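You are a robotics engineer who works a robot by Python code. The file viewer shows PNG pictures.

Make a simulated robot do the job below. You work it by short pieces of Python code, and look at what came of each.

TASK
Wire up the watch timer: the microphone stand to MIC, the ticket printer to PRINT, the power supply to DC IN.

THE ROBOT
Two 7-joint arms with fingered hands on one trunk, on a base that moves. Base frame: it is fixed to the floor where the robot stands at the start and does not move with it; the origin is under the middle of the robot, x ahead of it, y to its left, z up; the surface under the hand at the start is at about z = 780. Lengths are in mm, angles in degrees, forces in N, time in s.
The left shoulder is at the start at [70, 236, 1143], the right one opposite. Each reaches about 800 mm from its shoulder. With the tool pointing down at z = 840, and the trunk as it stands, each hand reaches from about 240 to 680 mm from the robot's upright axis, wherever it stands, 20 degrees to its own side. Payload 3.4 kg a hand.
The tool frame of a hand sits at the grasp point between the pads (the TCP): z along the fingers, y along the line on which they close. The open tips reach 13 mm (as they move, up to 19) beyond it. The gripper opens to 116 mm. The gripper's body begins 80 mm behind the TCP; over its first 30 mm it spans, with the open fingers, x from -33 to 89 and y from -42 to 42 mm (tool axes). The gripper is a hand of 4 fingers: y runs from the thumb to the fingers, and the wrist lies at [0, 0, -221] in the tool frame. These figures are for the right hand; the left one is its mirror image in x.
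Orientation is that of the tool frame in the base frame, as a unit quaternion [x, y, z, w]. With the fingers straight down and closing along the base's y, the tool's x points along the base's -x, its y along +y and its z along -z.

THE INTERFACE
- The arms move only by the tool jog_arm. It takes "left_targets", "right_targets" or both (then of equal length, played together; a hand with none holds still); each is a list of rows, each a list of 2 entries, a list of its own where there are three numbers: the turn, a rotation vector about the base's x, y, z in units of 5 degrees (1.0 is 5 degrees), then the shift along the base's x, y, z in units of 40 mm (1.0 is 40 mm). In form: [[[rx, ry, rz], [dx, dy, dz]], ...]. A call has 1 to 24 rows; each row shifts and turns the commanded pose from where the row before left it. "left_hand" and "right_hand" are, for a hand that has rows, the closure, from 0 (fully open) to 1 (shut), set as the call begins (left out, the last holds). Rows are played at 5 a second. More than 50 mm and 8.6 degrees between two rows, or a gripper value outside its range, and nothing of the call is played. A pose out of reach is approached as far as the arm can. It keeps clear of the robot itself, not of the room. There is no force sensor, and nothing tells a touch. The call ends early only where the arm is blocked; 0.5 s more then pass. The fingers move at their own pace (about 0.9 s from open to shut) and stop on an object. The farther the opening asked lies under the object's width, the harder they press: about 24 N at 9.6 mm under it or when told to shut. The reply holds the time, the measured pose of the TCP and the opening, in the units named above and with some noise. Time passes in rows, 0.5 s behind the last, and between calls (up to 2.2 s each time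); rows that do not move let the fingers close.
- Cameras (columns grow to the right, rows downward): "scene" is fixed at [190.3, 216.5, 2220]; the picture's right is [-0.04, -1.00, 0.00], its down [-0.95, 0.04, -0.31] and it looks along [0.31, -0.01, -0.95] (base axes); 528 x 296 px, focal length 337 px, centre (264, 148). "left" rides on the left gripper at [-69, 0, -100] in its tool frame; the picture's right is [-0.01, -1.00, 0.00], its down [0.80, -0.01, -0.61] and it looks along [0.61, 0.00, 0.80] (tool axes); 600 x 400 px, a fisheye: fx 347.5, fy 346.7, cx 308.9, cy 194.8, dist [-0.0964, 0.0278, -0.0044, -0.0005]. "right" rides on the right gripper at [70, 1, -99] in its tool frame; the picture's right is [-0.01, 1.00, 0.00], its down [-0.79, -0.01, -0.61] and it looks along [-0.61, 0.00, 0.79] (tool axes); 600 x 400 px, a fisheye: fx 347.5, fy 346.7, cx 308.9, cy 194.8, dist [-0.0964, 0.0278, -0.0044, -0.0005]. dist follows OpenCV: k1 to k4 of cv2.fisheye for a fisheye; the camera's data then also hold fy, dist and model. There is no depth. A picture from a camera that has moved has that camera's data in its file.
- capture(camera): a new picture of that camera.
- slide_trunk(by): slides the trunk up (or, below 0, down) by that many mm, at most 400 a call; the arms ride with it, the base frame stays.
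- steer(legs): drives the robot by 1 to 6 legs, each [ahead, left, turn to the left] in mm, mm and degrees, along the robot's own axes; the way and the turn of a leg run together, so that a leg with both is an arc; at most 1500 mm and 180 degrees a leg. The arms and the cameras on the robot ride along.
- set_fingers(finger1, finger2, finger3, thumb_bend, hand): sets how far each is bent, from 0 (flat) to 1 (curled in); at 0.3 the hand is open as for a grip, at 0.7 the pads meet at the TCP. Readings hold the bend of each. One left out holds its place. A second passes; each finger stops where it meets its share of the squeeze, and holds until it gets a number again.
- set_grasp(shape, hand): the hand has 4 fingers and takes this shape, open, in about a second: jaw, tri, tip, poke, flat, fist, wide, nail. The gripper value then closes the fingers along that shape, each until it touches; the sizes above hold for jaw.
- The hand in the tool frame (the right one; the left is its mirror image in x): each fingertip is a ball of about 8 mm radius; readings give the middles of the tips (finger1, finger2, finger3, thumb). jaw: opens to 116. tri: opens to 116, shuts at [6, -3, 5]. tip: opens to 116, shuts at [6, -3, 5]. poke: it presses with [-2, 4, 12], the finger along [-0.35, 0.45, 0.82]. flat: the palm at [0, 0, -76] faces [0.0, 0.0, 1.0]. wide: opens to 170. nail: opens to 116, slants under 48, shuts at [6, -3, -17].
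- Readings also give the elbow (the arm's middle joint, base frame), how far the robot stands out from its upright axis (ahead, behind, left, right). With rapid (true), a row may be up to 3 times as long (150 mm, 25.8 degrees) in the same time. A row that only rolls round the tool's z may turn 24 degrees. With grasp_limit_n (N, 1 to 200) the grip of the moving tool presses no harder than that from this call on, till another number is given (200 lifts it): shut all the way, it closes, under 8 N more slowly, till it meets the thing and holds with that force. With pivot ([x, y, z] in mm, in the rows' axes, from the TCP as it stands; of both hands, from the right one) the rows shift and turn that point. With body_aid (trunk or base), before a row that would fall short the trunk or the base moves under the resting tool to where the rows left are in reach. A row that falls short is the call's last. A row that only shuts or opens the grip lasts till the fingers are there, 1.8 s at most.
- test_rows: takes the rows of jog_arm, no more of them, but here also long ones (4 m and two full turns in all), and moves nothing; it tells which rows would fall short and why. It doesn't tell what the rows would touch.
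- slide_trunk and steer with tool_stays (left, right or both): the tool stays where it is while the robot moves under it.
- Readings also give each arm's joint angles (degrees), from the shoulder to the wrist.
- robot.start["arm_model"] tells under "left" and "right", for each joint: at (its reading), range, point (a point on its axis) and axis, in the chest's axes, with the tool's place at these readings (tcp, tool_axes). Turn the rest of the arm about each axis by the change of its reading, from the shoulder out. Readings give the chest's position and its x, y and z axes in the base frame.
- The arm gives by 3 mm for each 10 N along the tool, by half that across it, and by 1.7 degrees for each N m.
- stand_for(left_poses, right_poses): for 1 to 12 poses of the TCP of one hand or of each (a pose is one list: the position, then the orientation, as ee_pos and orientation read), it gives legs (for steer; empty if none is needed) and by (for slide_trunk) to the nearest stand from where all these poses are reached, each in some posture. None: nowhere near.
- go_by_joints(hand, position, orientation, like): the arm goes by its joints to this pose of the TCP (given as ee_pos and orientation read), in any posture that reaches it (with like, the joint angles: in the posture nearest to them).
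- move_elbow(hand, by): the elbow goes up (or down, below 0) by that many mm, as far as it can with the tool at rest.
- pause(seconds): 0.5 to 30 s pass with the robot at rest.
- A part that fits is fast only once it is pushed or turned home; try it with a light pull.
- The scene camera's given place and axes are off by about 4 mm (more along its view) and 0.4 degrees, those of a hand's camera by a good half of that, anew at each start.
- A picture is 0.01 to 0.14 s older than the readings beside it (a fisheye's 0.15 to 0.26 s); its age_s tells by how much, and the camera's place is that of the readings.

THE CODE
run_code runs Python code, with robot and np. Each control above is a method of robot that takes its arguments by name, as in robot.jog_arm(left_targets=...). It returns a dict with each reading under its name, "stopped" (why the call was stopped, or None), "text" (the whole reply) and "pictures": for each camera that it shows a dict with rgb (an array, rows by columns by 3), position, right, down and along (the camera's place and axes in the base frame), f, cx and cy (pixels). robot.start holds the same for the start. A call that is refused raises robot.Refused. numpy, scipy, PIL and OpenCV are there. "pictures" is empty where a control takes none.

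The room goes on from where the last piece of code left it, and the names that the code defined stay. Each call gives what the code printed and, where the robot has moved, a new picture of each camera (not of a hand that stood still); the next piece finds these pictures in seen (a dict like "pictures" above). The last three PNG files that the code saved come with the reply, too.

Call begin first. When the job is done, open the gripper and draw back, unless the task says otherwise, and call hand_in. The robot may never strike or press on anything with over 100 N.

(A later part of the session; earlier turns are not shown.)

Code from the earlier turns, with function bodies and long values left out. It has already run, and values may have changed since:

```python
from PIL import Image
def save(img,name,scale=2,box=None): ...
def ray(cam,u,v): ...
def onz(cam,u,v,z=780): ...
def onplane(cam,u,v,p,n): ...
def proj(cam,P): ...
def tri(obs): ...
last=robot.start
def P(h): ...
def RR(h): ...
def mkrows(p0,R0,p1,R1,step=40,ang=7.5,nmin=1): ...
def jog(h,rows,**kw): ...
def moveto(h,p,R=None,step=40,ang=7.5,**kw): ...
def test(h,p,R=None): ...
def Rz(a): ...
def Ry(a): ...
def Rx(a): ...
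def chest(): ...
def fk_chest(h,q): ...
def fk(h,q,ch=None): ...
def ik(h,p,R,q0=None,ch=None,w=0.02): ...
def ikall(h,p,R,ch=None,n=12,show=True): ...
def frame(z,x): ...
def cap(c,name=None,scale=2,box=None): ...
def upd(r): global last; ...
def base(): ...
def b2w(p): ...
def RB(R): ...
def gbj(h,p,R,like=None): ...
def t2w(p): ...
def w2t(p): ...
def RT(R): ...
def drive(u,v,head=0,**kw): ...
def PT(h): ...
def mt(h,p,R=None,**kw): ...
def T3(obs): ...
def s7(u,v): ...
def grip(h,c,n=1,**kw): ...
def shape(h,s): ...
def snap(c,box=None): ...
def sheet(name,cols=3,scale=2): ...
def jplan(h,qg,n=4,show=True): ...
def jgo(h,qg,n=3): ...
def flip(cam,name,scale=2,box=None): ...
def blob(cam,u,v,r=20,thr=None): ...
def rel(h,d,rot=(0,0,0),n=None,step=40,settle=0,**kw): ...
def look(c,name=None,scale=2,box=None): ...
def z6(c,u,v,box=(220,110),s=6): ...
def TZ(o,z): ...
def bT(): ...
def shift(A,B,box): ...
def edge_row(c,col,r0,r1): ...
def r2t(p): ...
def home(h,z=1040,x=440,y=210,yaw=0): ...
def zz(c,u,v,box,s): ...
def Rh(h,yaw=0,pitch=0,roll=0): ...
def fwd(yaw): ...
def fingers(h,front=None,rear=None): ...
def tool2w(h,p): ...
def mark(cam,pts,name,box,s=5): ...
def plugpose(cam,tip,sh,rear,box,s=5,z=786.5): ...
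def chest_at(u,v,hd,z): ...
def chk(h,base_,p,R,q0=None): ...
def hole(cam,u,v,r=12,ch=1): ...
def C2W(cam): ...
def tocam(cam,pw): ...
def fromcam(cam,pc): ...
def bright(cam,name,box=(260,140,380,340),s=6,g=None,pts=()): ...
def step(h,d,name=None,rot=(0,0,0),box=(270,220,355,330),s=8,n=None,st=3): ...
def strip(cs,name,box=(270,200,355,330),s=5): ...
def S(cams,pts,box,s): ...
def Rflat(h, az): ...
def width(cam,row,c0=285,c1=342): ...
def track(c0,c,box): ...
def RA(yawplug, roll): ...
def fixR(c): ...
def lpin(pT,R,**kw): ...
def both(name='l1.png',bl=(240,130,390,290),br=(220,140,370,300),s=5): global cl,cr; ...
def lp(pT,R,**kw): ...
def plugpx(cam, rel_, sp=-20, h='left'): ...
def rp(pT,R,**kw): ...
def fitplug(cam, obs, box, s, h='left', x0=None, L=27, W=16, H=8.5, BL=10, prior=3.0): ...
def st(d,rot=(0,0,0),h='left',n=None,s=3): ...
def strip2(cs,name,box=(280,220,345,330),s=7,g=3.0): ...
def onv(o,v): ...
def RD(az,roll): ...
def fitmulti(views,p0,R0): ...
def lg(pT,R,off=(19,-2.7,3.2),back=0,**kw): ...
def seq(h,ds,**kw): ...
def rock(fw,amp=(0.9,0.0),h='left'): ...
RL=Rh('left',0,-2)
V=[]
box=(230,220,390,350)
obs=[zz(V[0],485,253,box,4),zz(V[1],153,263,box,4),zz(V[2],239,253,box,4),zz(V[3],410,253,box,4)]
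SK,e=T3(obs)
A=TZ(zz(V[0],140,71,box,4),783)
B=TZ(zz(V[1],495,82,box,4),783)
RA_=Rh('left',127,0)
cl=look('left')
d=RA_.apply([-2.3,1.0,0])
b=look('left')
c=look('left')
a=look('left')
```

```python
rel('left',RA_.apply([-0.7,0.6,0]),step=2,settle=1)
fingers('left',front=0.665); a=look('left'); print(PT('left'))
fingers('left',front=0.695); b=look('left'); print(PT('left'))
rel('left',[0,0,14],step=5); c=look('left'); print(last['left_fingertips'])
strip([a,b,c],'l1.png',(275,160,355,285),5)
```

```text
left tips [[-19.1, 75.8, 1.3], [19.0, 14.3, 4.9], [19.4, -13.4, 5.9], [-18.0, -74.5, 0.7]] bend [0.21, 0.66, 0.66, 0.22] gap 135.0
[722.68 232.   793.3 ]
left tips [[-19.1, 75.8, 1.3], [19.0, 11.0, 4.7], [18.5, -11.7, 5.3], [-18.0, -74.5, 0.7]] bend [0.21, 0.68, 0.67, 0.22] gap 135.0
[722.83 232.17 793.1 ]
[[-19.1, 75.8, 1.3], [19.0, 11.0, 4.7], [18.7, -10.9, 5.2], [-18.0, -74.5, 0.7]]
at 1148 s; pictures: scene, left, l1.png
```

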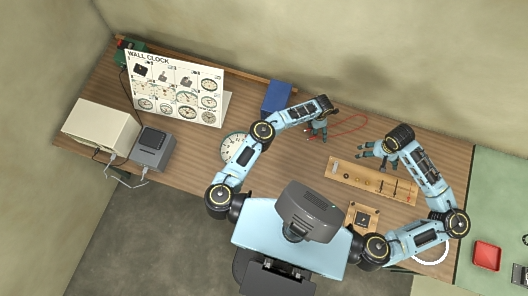

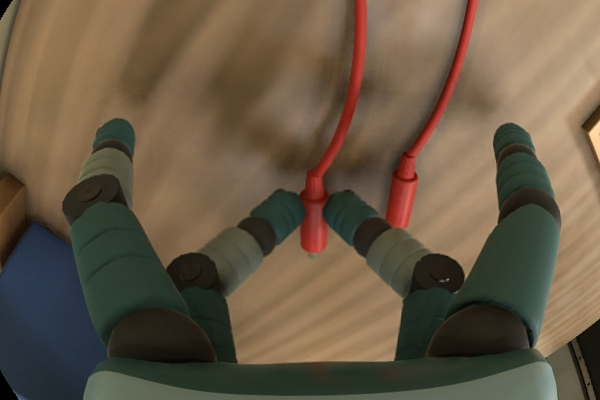

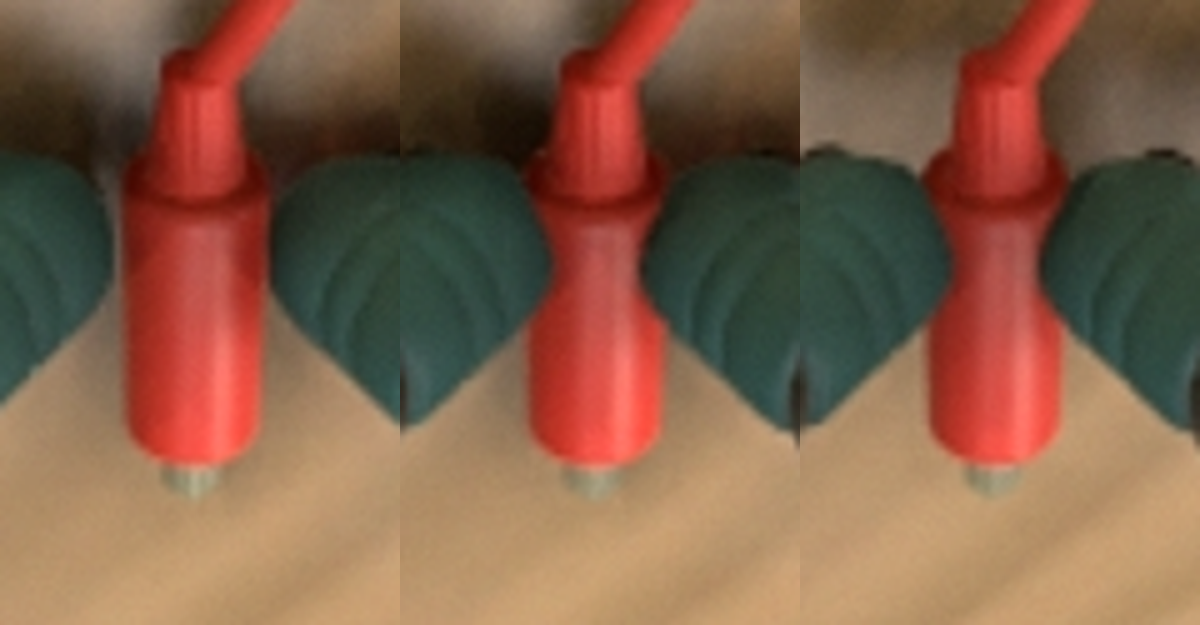

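```python
A0=c
lp([690,270,835],Rh('left',110),step=20,ang=7)
lp([645,350,840],Rh('left',55),step=20,ang=7)
RL=Rh('left',0.8,0)
lp([635,420,825],RL,step=20,ang=7)
lp([645,430.5,820],RL,step=8)
c=look('left'); print(w2t(tool2w('left',[19,0,7])),last['left_fingertips'])
Image.fromarray(np.hstack([bright(A0,None,(275,160,355,310),6),bright(c,None,(275,160,355,310),6,pts=[t2w(SK)])])).save('l1.png')
```

```text
left T [697.17 252.11 841.2 ] err [ 0.67 -0.03 -0.8 ] ang 0.46 j [82.0, 10.6, -101.5, 62.7, 88.9, -74.4, 73.4] elbowT [ 494.15  471.08 1141.6 ]
left T [632.28 333.81 846.8 ] err [-1.82 -0.63 -0.2 ] ang 0.41 j [85.0, 33.3, -103.5, 93.8, 84.4, -74.2, 26.4] elbowT [ 467.01  575.41 1153.  ]
left T [616.99 419.4  832.7 ] err [ 0.99 -0.34  0.7 ] ang 0.43 j [85.8, 48.4, -107.1, 101.1, 83.4, -70.6, -34.7] elbowT [ 424.71  634.5  1155.3 ]
left T [624.32 431.45 826.3 ] err [-1.68  1.21 -0.7 ] ang 0.37 j [85.2, 48.8, -107.1, 99.0, 83.2, -69.8, -37.5] elbowT [ 423.52  635.12 1157.1 ]
[643.23 431.61 819.31] [[-19.1, 75.8, 1.3], [19.0, 11.0, 4.7], [18.7, -10.9, 5.2], [-18.0, -74.5, 0.7]]
at 1155 s; pictures: scene, left, l1.png
```

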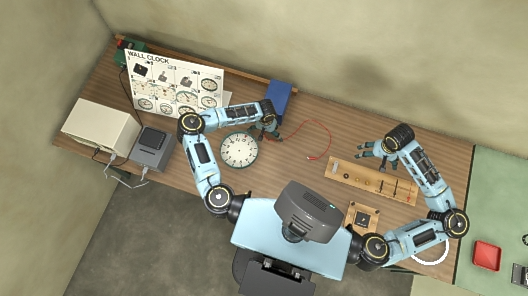

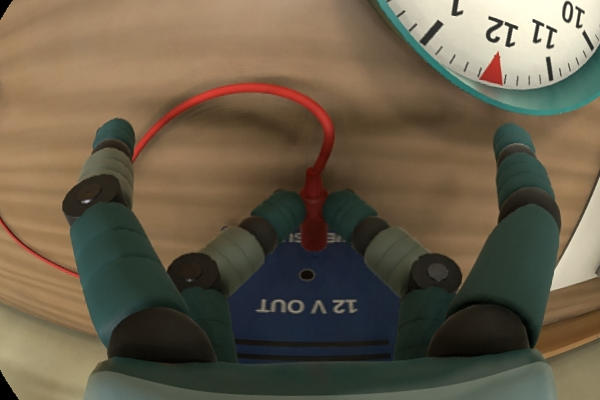

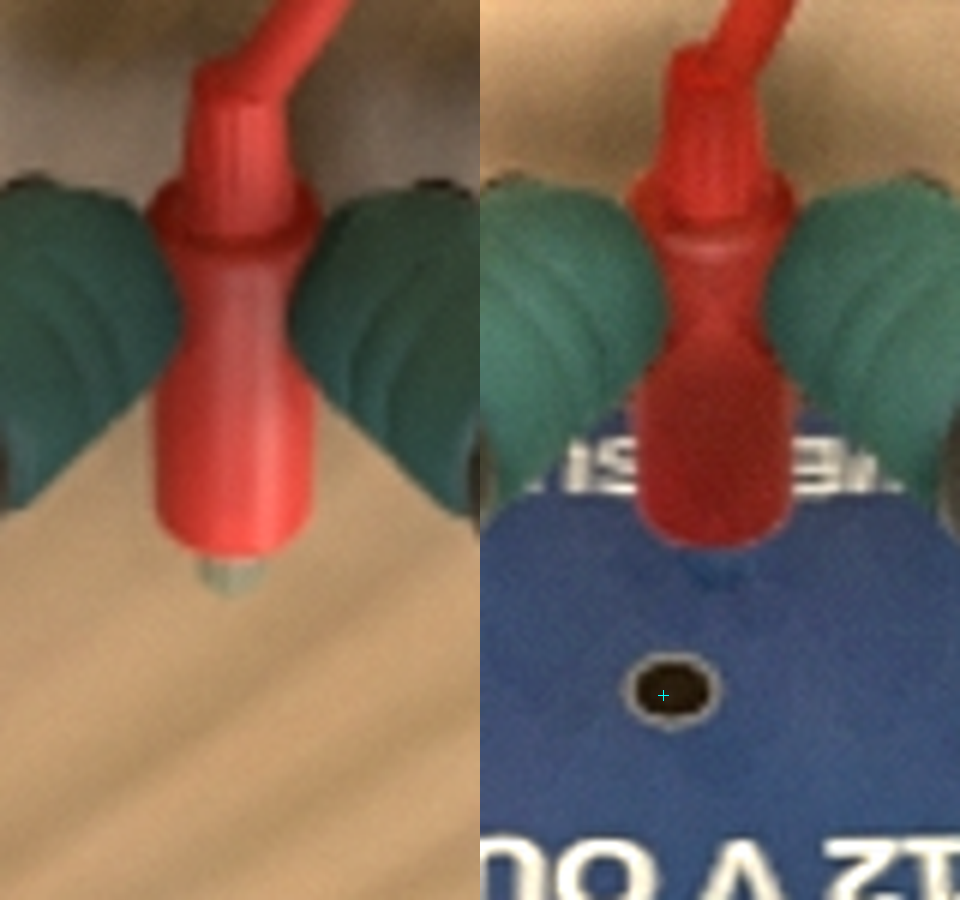

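```python
import inspect
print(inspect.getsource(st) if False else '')
c1=st([0,-3.0,0])
print(PT('left'))
strip2([c1],'a.png',(275,160,345,300),6) if False else None
import types
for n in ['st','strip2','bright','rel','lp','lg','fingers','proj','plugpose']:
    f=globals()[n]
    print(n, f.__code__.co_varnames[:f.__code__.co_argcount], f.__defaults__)
```

```text
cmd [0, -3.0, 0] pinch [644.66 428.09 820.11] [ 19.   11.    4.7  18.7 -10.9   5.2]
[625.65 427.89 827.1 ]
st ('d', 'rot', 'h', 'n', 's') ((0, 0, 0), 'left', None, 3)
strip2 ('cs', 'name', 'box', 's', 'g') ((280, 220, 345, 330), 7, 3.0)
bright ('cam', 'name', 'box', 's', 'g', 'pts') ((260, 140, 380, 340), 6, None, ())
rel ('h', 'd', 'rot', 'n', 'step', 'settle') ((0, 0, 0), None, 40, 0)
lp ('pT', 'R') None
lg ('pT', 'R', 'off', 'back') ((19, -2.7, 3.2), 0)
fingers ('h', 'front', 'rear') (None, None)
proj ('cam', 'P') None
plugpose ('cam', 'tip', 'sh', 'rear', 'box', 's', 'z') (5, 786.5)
at 1159 s; pictures: scene, left
```

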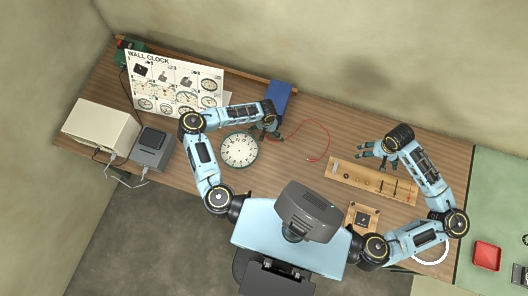

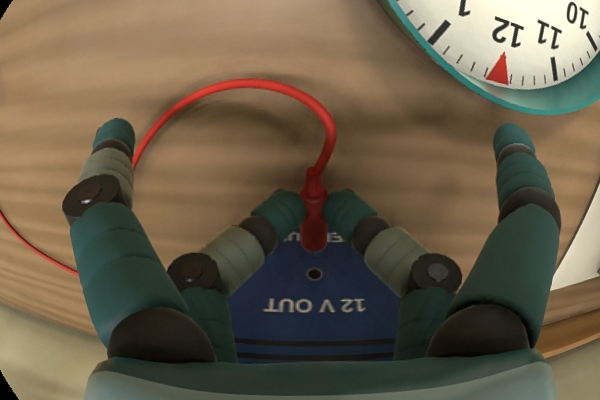

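```python
bright(c1,'a.png',(280,190,350,300),8)
print(proj(c1,t2w(SK)) if True else 0)
print(SK)
```

```text
[312.76 274.81]
[689.77 431.69 818.62]
at 1159 s; pictures: a.png
```

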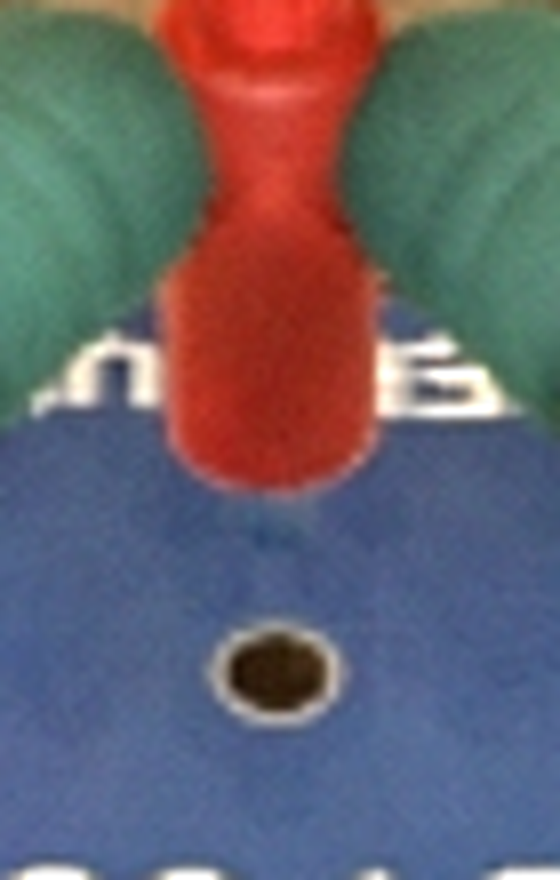

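```python
c2=st([5,0,-0.5]); c3=st([3.5,0,0])
strip2([c1,c2,c3],'a.png',(290,225,340,295),8,2.5)
```

```text
cmd [5, 0, -0.5] pinch [647.23 427.77 821.11] [ 19.   11.    4.7  18.7 -10.9   5.2]
cmd [3.5, 0, 0] pinch [653.34 427.72 820.51] [ 19.   11.    4.7  18.7 -10.9   5.2]
at 1161 s; pictures: scene, left, a.png
```

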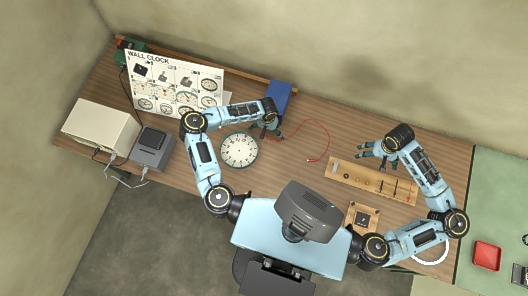

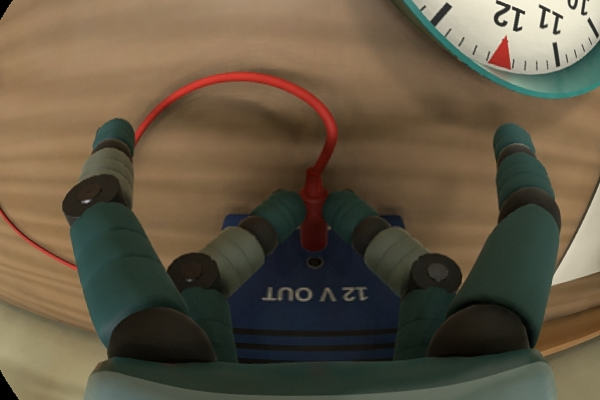

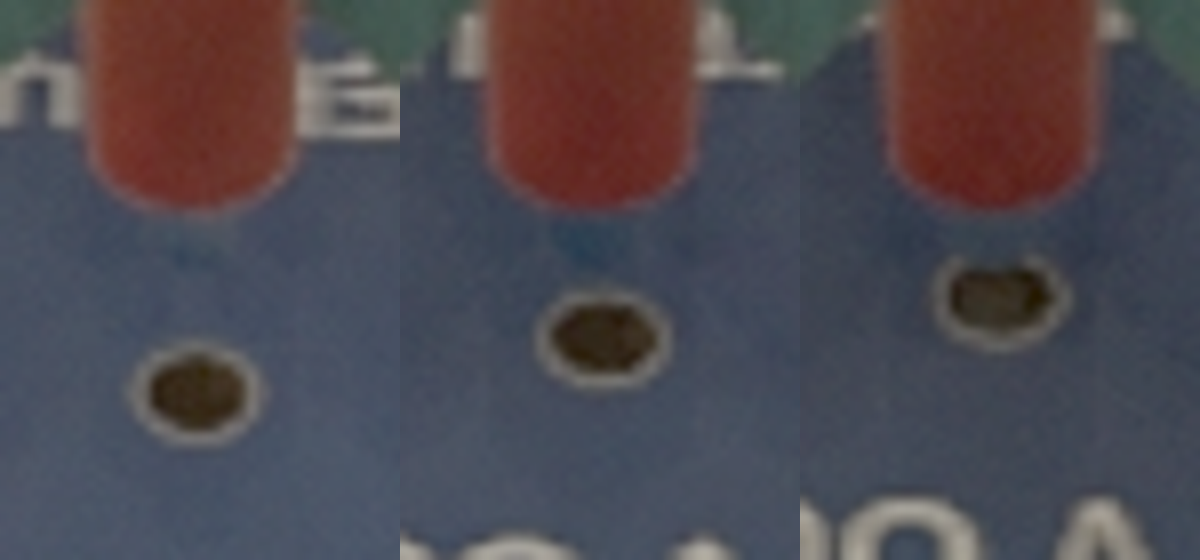

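```python
c4=st([2,0,0]); c5=st([2,0,0])
strip2([c3,c4,c5],'a.png',(290,225,340,295),8,2.5)
```

```text
cmd [2, 0, 0] pinch [654.88 428.19 819.01] [ 19.   11.    4.7  18.7 -10.9   5.2]
cmd [2, 0, 0] pinch [657.5  428.32 819.31] [ 19.   11.    4.7  18.7 -10.9   5.2]
at 1164 s; pictures: scene, left, a.png
```

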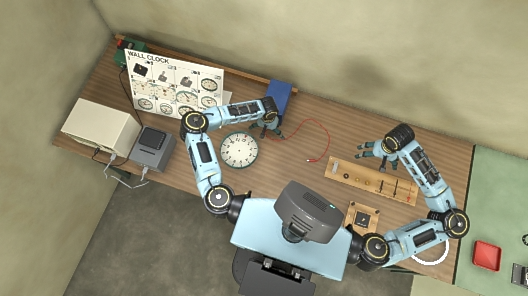

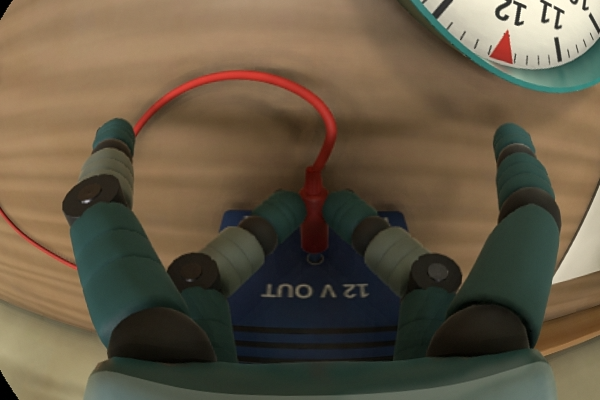

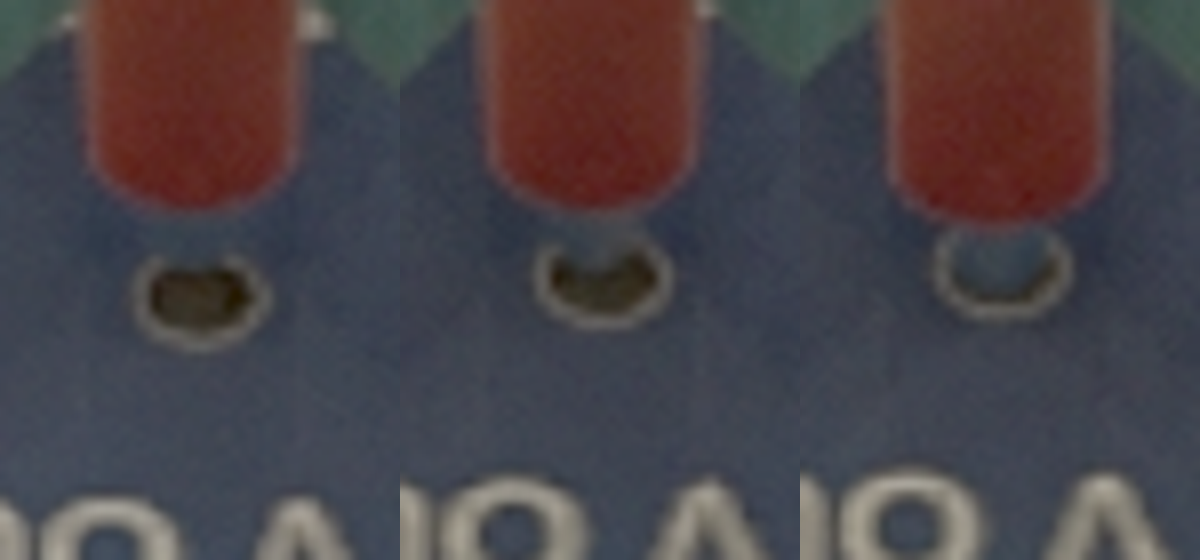

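```python
c6=st([2,0,1.0]); c7=st([2,0,0])
strip2([c5,c6,c7],'a.png',(290,185,340,295),7,2.5)
```

```text
cmd [2, 0, 1.0] pinch [657.98 427.33 819.71] [ 19.   11.    4.7  18.7 -10.9   5.2]
cmd [2, 0, 0] pinch [659.12 427.65 820.48] [ 19.   11.    4.7  18.7 -10.9   5.2]
at 1166 s; pictures: scene, a.png
```

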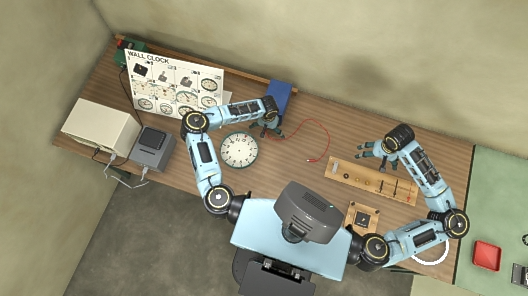

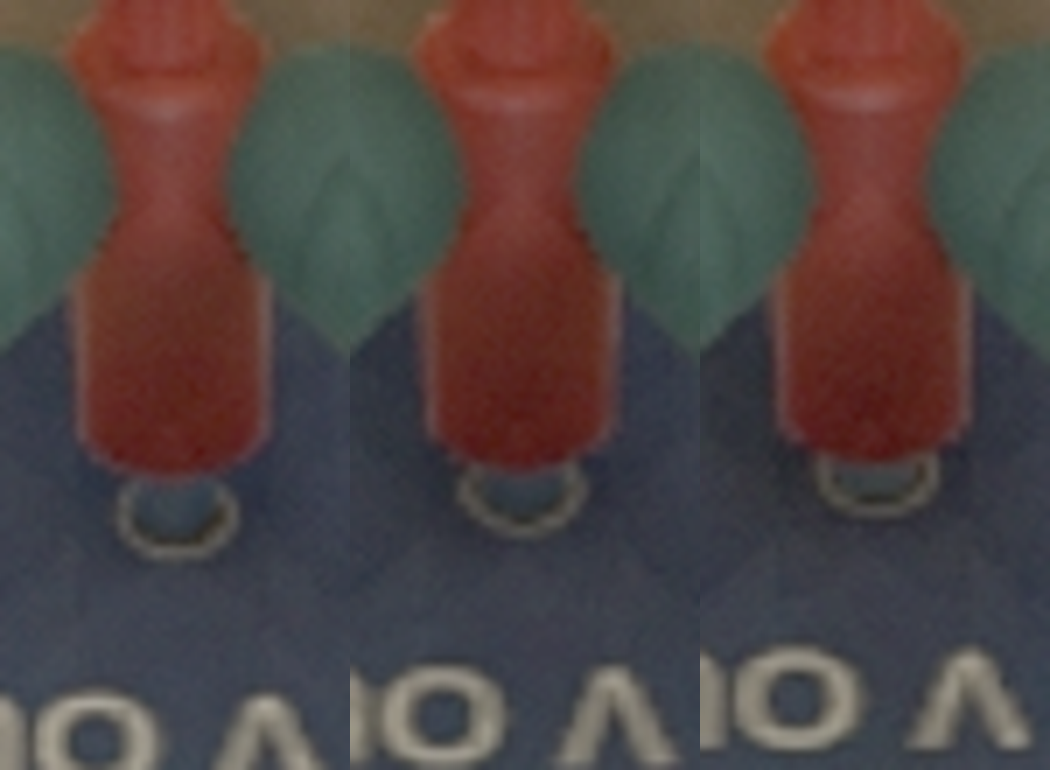

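```python
c8=st([2,0,0]); c9=st([2,0,0])
strip2([c7,c8,c9],'a.png',(290,175,340,295),7,2.5)
```

```text
cmd [2, 0, 0] pinch [660.99 428.69 820.31] [ 17.9  10.4   5.   18.7 -10.9   5.2]
cmd [2, 0, 0] pinch [662.95 428.35 821.84] [19.2 11.   4.6 19.  -9.1  5. ]
at 1168 s; pictures: scene, left, a.png
```

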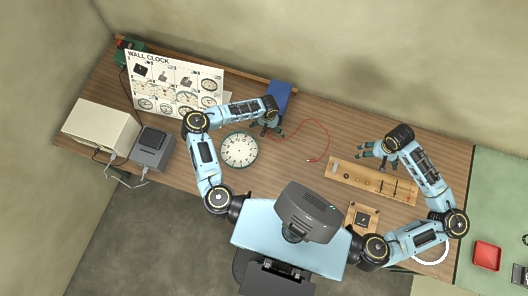

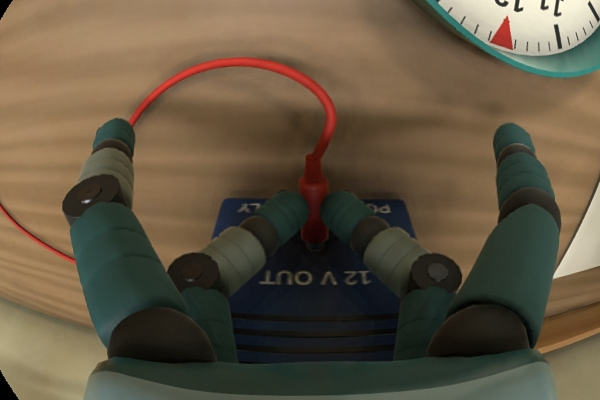

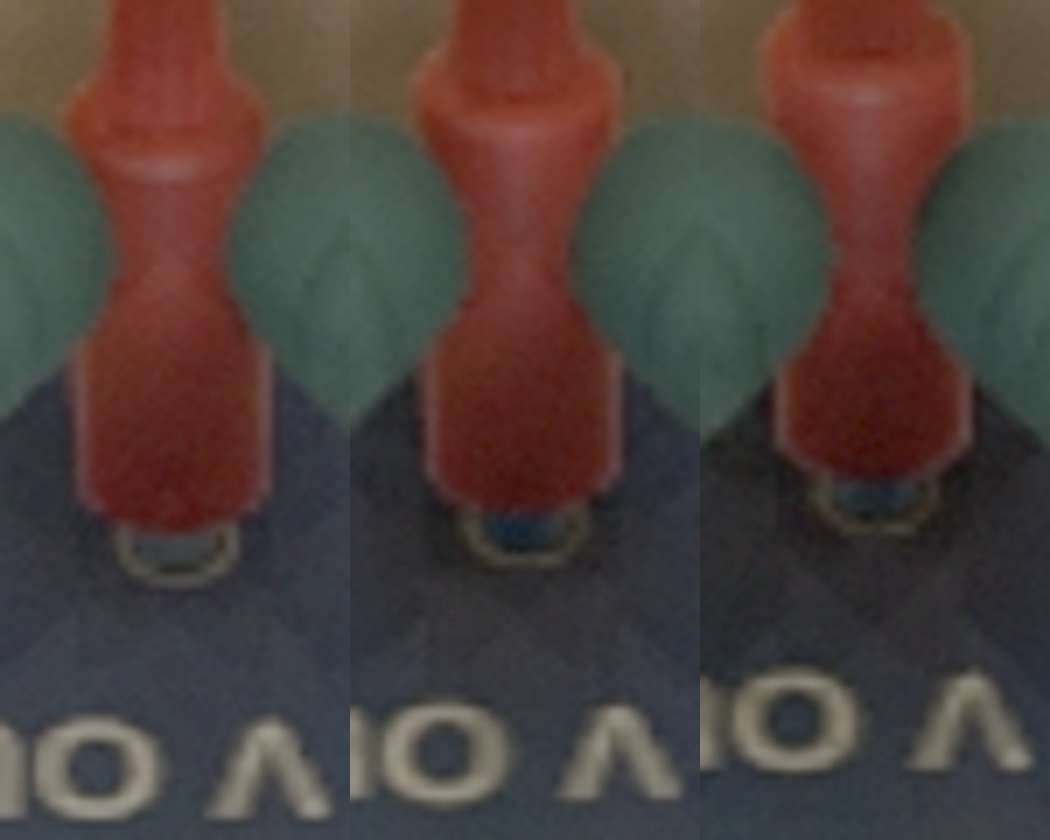

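```python
fingers('left',0.66,None)
c10=cap('left')
strip2([c9,c10],'a.png',(280,145,350,295),6,2.5)
print(PT('left'))
```

```text
left tips [[-19.1, 75.8, 1.3], [19.4, 14.9, 4.7], [19.1, -13.8, 5.0], [-18.0, -74.5, 0.7]] bend [0.21, 0.66, 0.66, 0.22] gap 135.0
[646.37 428.2  827.9 ]
at 1169 s; pictures: scene, a.png
```

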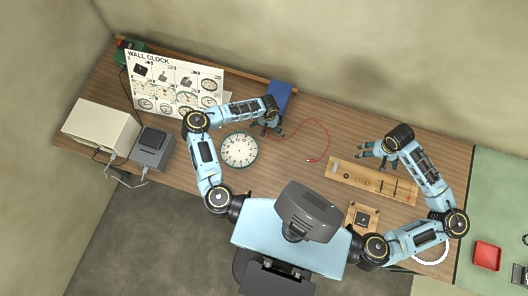

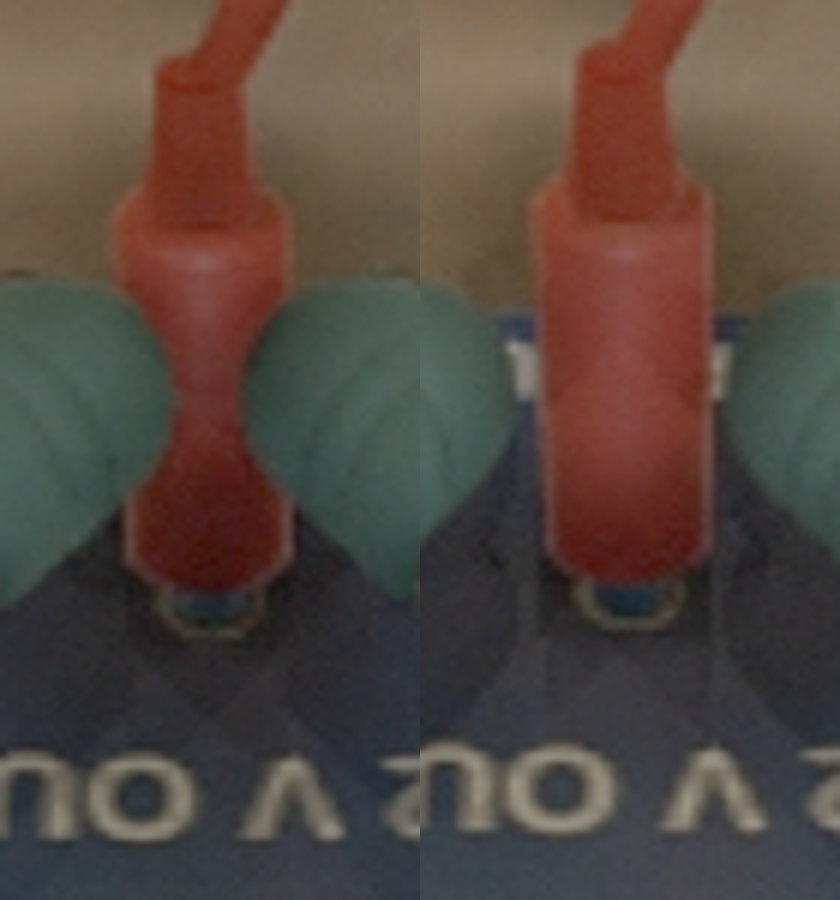

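```python
for z in (816,818,820):
    print(z, TZ(c10,313.7,179.2,z), TZ(c10,313.5,155.3,z), TZ(c10,314.5,242,z+6))
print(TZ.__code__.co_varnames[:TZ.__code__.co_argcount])
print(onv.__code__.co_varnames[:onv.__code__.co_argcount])
```

```text
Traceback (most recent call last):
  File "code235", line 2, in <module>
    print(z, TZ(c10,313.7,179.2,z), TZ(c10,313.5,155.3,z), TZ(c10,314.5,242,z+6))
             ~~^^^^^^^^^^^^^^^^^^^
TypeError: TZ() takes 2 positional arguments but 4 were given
at 1169 s; pictures: none, as the robot has not moved
```

```python
def pz(c,x,y,z): return w2t(onz(c,x,y,z))
for z in (816,818,820):
    print(z, pz(c10,313.7,179.2,z), pz(c10,313.5,155.3,z), pz(c10,314.5,242,z+6))
print(w2t(tool2w('left',[19,0,5])))
```

```text
816 [656.56 432.08 816.  ] [645.57 431.7  816.  ] [685.53 433.23 822.  ]
818 [655.17 432.02 818.  ] [644.37 431.65 818.  ] [683.51 433.15 824.  ]
820 [653.78 431.97 820.  ] [643.18 431.6  820.  ] [681.5  433.07 826.  ]
[665.38 428.42 822.94]
at 1169 s; pictures: none, as the robot has not moved
```

```python
fingers('left',0.64,None)
c11=st([-18,0,-4])
fingers('left',0.69,None)
fingers('left',0.71,None)
c12=cap('left')
strip2([c11,c12],'a.png',(280,165,350,315),6,2.5)
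print(w2t(tool2w('left',[19,0,5])))
```

```text
left tips [[-19.1, 75.8, 1.3], [19.0, 16.3, 4.9], [19.3, -16.6, 5.0], [-18.0, -74.5, 0.7]] bend [0.21, 0.64, 0.64, 0.22] gap 135.0
cmd [-18, 0, -4] pinch [647.37 427.73 816.84] [ 19.   16.3   4.9  19.3 -16.6   5. ]
left tips [[-19.1, 75.8, 1.3], [19.1, 9.6, 4.3], [18.9, -8.4, 5.4], [-18.0, -74.5, 0.7]] bend [0.21, 0.69, 0.69, 0.22] gap 135.0
left tips [[-19.1, 75.8, 1.3], [18.8, 8.6, 5.5], [18.9, -8.4, 4.0], [-18.0, -74.5, 0.7]] bend [0.21, 0.7, 0.7, 0.22] gap 135.0
[647.28 427.66 819.04]
at 1175 s; pictures: scene, left, a.png
```

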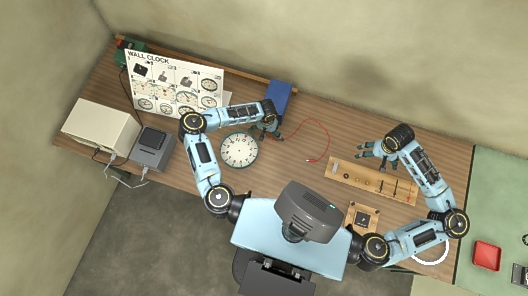

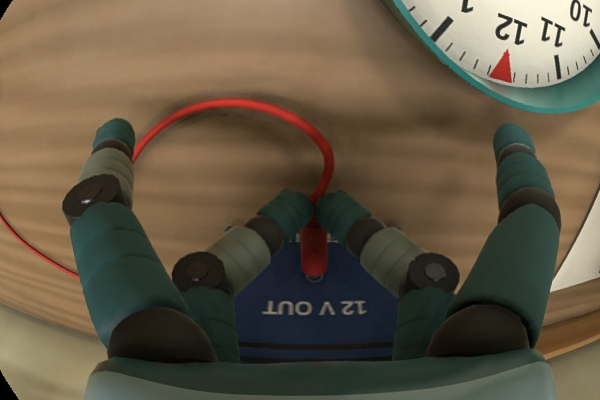

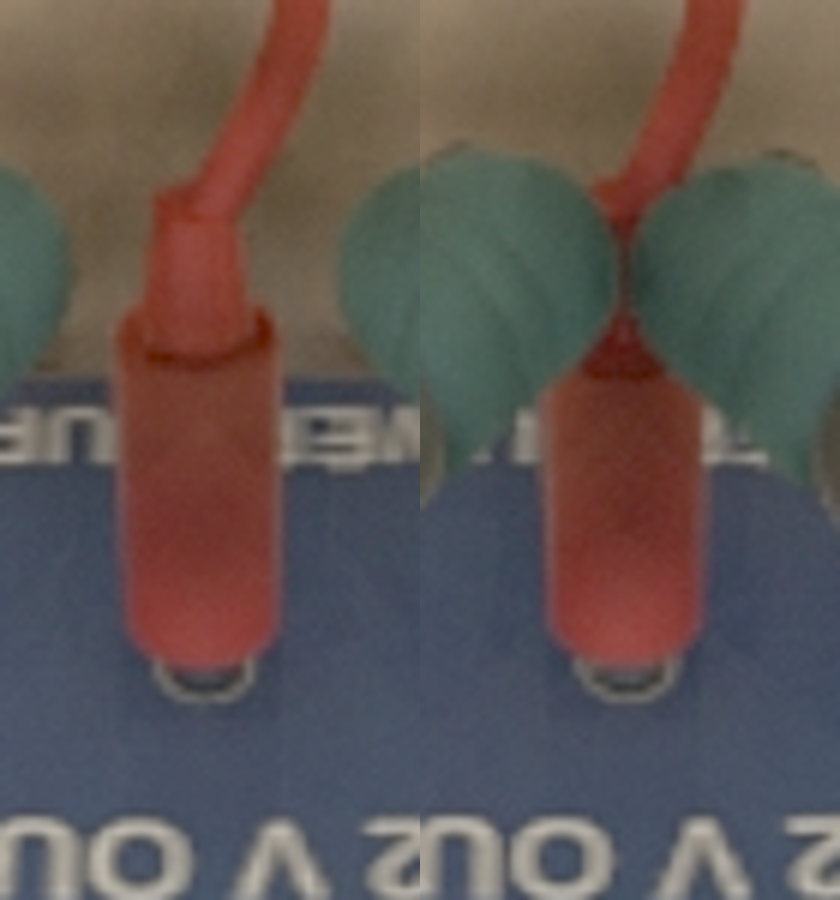

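```python
c13=st([3,0,0]); c14=st([2.5,0,0]); c15=st([2.5,0,0])
strip2([c12,c13,c14,c15],'a.png',(285,185,345,315),6,2.5)
```

```text
cmd [3, 0, 0] pinch [647.83 427.   815.11] [18.8  8.6  5.5 18.9 -8.4  4. ]
cmd [2.5, 0, 0] pinch [648.41 428.01 816.68] [18.5  8.1  3.8 18.9 -8.4  4. ]
cmd [2.5, 0, 0] pinch [649.74 428.14 816.89] [18.8  8.1  5.1 18.6 -9.1  4.9]
at 1179 s; pictures: scene, a.png
```

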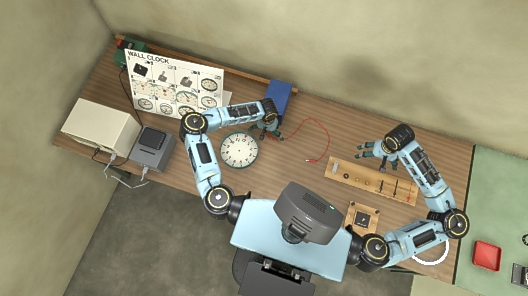

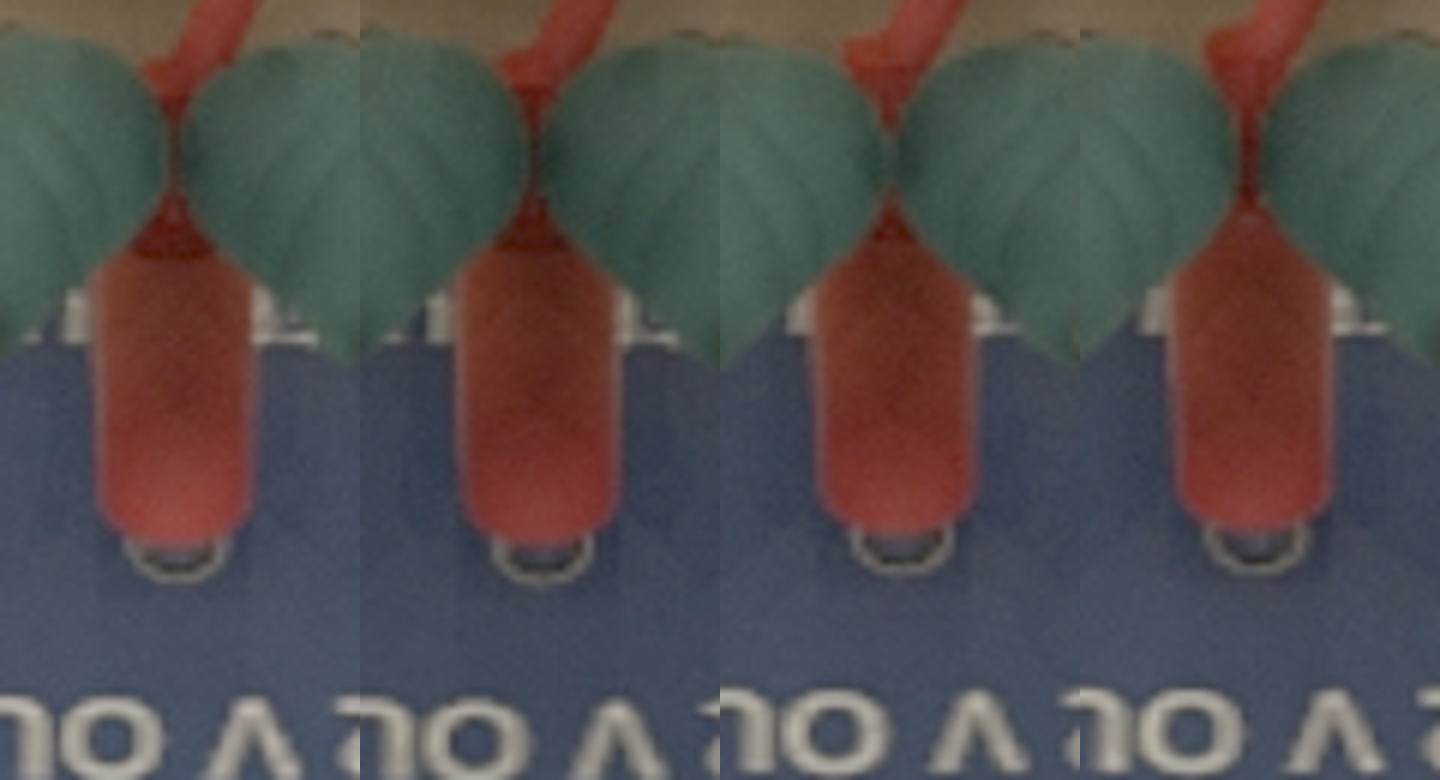

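```python
c16=st([-4,0,0])
strip2([c12,c15,c16],'a.png',(290,185,340,295),9,2.5)
print(pz(c10,314.8,250.5,822.6), pz(c10,314.5,242,824.6))
print(last['left'].keys() if 'left' in last else last.keys())
```

```text
cmd [-4, 0, 0] pinch [649.03 428.36 817.37] [18.4  6.8  5.  18.5 -7.6  4.1]
[690.31 433.51 822.6 ] [682.91 433.13 824.6 ]
dict_keys(['stopped', 'text', 'taken', 'pictures', 'time_s', 'left_ee_pos', 'left_orientation', 'left_finger_gap', 'left_shape', 'left_bend', 'left_fingertips', 'left_joint angles', 'left_elbow', 'right_ee_pos', 'right_orientation', 'right_finger_gap', 'right_shape', 'right_bend', 'right_fingertips', 'right_joint angles', 'right_elbow', 'trunk travel left (down, up)', 'robot x, y, heading', 'stands out', 'chest position', 'chest axes', 'right hand out of reach, approached as far as the arm can', "right joints allow a turn about the tool's z of", "left joints allow a turn about the tool's z of", 'left hand out of reach, approached as far as the arm can', 'cut short'])
at 1180 s; pictures: scene, a.png
```

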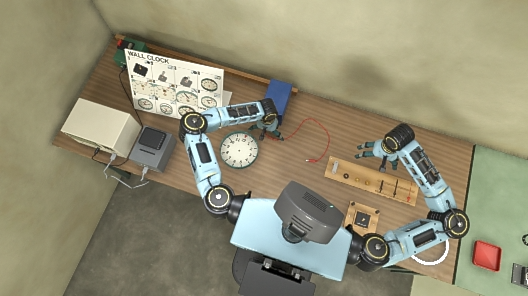

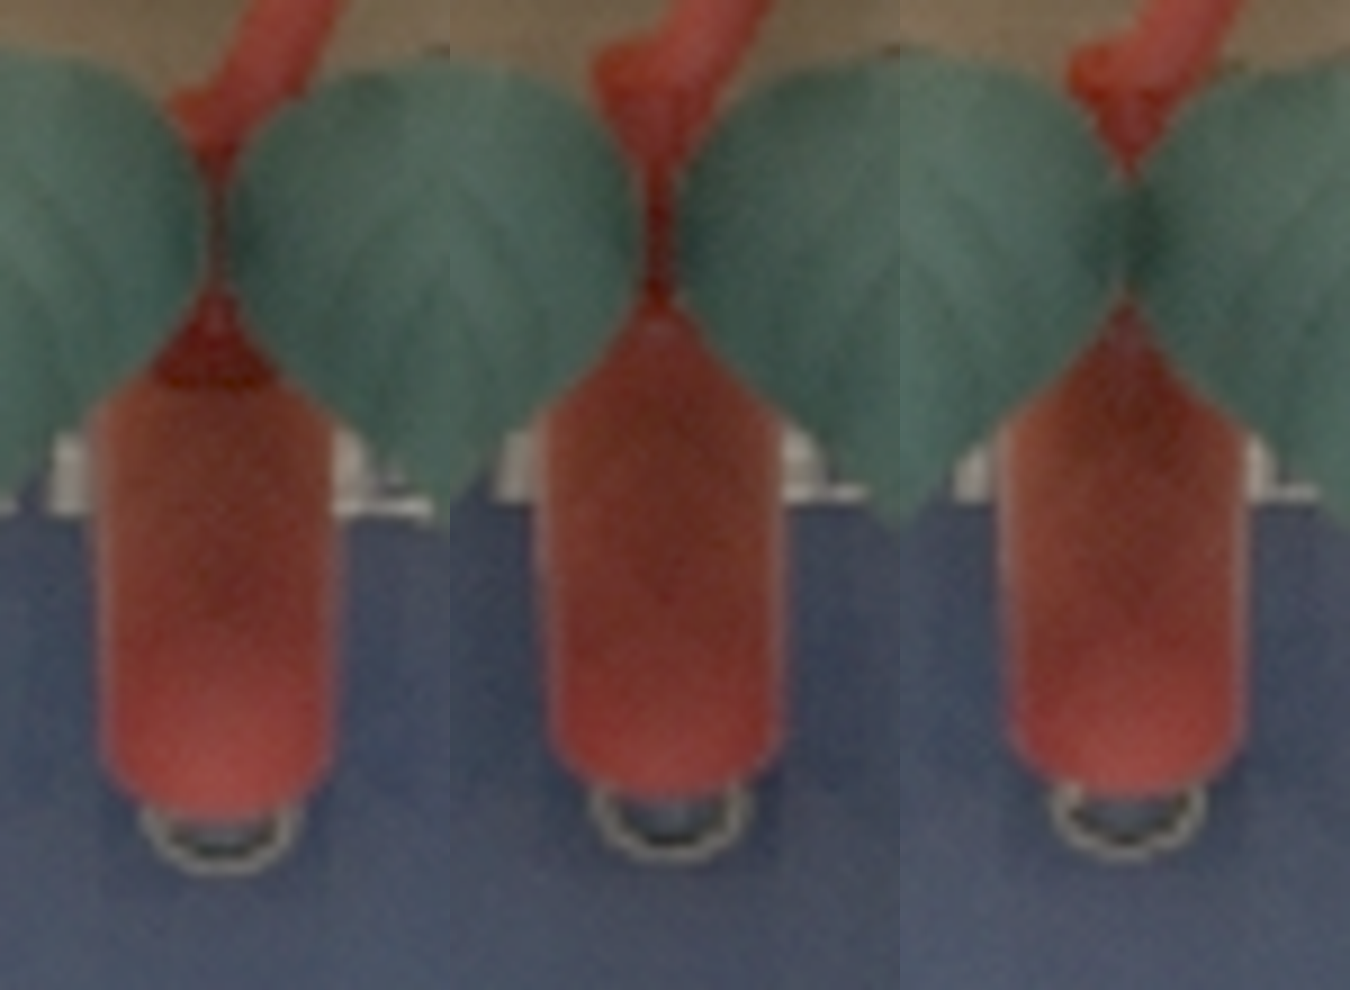

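```python
print(PT('right'), last['right_joint angles'], w2t(last['right_elbow']))
Rs=Rh('right',90,-25)
print(Rs.apply([0,0,1]), Rs.apply([70,1,-99]))
test('right',t2w([680,290,870]),RT*Rs)
```

```text
[ 585.21  -18.16 1018.2 ] [74.9, 56.9, -62.0, 114.5, 88.2, -107.2, -34.5] [ 391.04 -238.57 1151.1 ]
[ 0.    0.42 -0.91] [  -1.   -105.28   60.14]
Traceback (most recent call last):
  File "code241", line 4, in <module>
    test('right',t2w([680,290,870]),RT*Rs)
                                    ~~^~~
TypeError: unsupported operand type(s) for *: 'function' and 'scipy.spatial.transform._rotation.Rotation'
at 1180 s; pictures: none, as the robot has not moved
```

```python
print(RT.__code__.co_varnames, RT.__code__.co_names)
test('right',t2w([680,290,870]),RT(Rs))
ik('right',t2w([680,290,870]),RT(Rs))
```

```text
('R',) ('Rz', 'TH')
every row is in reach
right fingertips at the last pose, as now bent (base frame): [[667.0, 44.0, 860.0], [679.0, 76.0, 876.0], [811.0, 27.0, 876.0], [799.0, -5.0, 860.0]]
at 1180 s; pictures: scene
```

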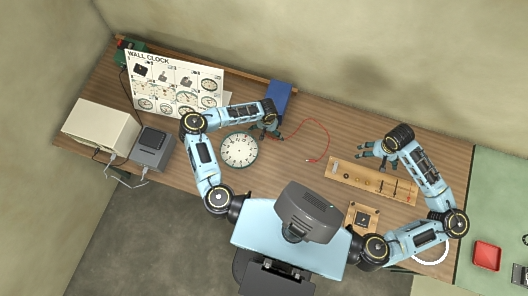

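```python
mt('right',[670,200,960],Rs)
mt('right',[685,285,850],Rs)
cr=look('right')
crf=fixR(cr)
print(proj(crf,t2w(SK)), proj(crf,t2w([655,431,818])))
```

```text
right T [668.15 202.85 962.  ] err [-1.85  2.85  2.  ] ang 0.1 j [69.2, 25.7, -65.2, 86.2, 84.2, -82.8, -125.1] elbowT [ 470.43 -119.52 1100.8 ]
right T [686.1  283.85 848.9 ] err [ 1.1  -1.15 -1.1 ] ang 0.14 j [64.2, 7.8, -73.1, 63.1, 77.5, -69.8, -131.3] elbowT [ 479.81  -32.78 1071.3 ]
[303.38 237.49] [348.64 236.03]
at 1185 s; pictures: scene, right
```

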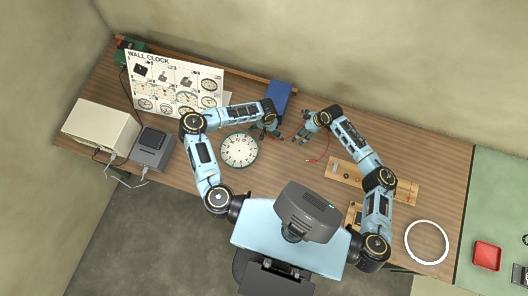

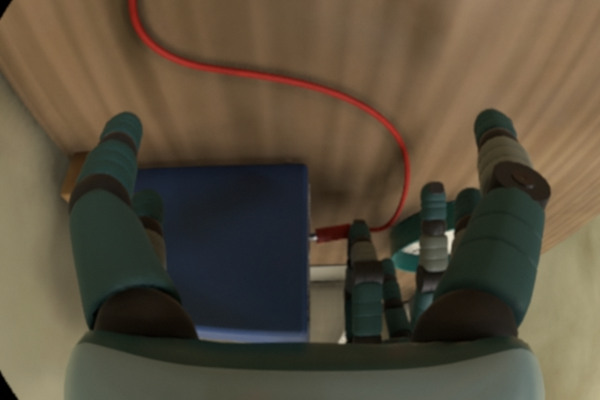

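```python
def avg(h,n=3):
    cs=[cap(h) for _ in range(n)]
    c=dict(cs[-1]); c['rgb']=np.mean([x['rgb'].astype(float) for x in cs],0).astype(np.uint8); return c
def up(c,name,box,s=10,g=2.0):
    from PIL import Image
    a=(255*(c['rgb'].astype(float)/255)**(1/g)).astype(np.uint8)
    im=Image.fromarray(a).crop(box).resize(((box[2]-box[0])*s,(box[3]-box[1])*s),Image.BICUBIC).rotate(180); im.save(name)
ca=avg('right')
up(ca,'a.png',(290,200,400,270),10)
```

```text
at 1185 s; pictures: a.png
```

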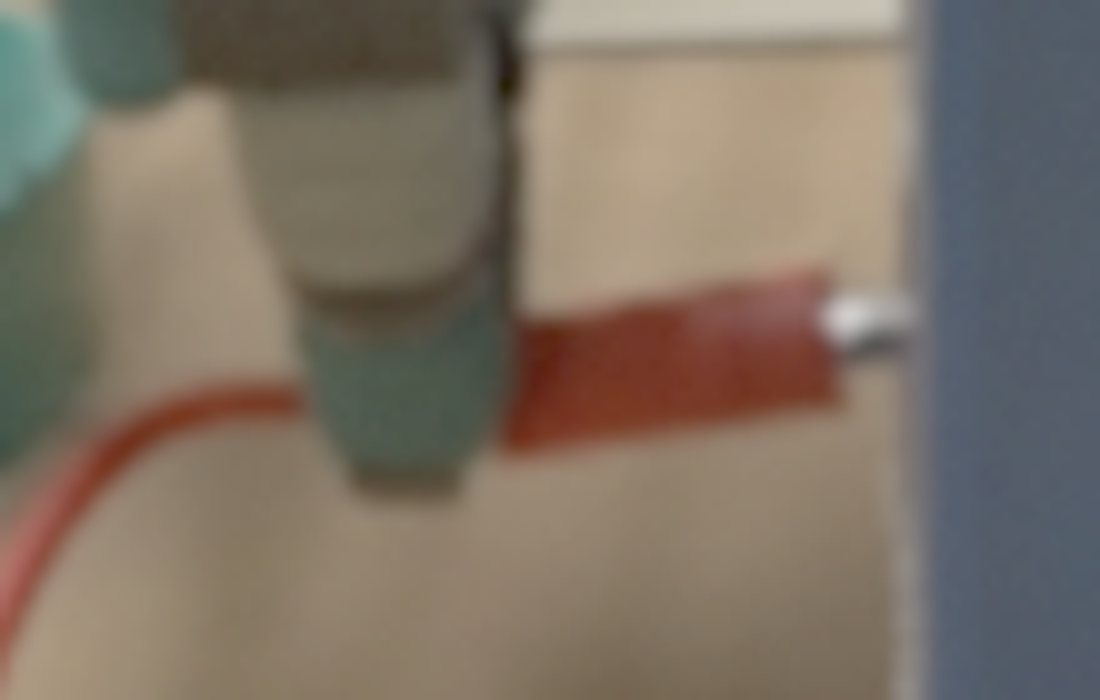

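```python
def side(name='a.png',box=(290,200,400,270)):
    c=avg('right',2); up(c,name,box,10); return c
c17=st([1,0,2.0]); c18=st([0,0,2.0])
cs1=side()
```

```text
cmd [1, 0, 2.0] pinch [649.37 429.12 818.54] [18.4  6.8  5.  18.5 -7.6  4.1]
cmd [0, 0, 2.0] pinch [648.84 427.12 818.63] [18.4  6.8  5.  18.5 -7.6  4.1]
at 1187 s; pictures: scene, left, a.png
```

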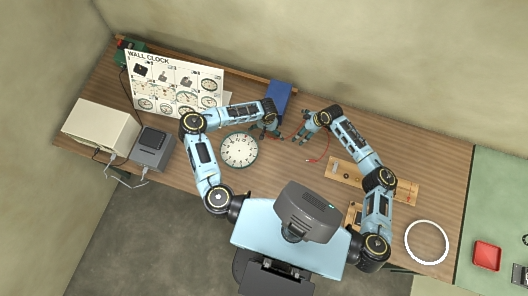

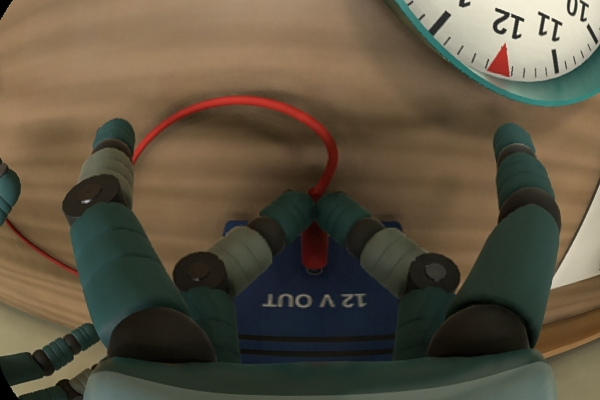

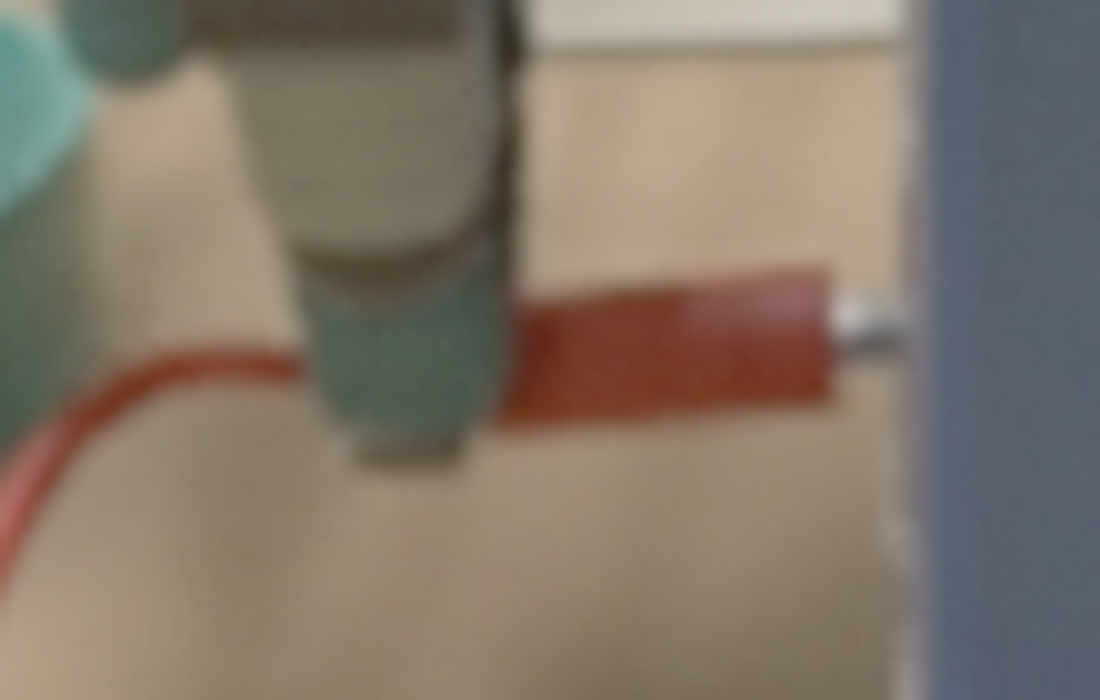

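```python
c19=st([0,0,2.5])
cs2=side()
```

```text
cmd [0, 0, 2.5] pinch [651.61 429.24 822.21] [18.9  7.6  3.1 18.8 -7.1  4. ]
at 1189 s; pictures: scene, left, a.png
```

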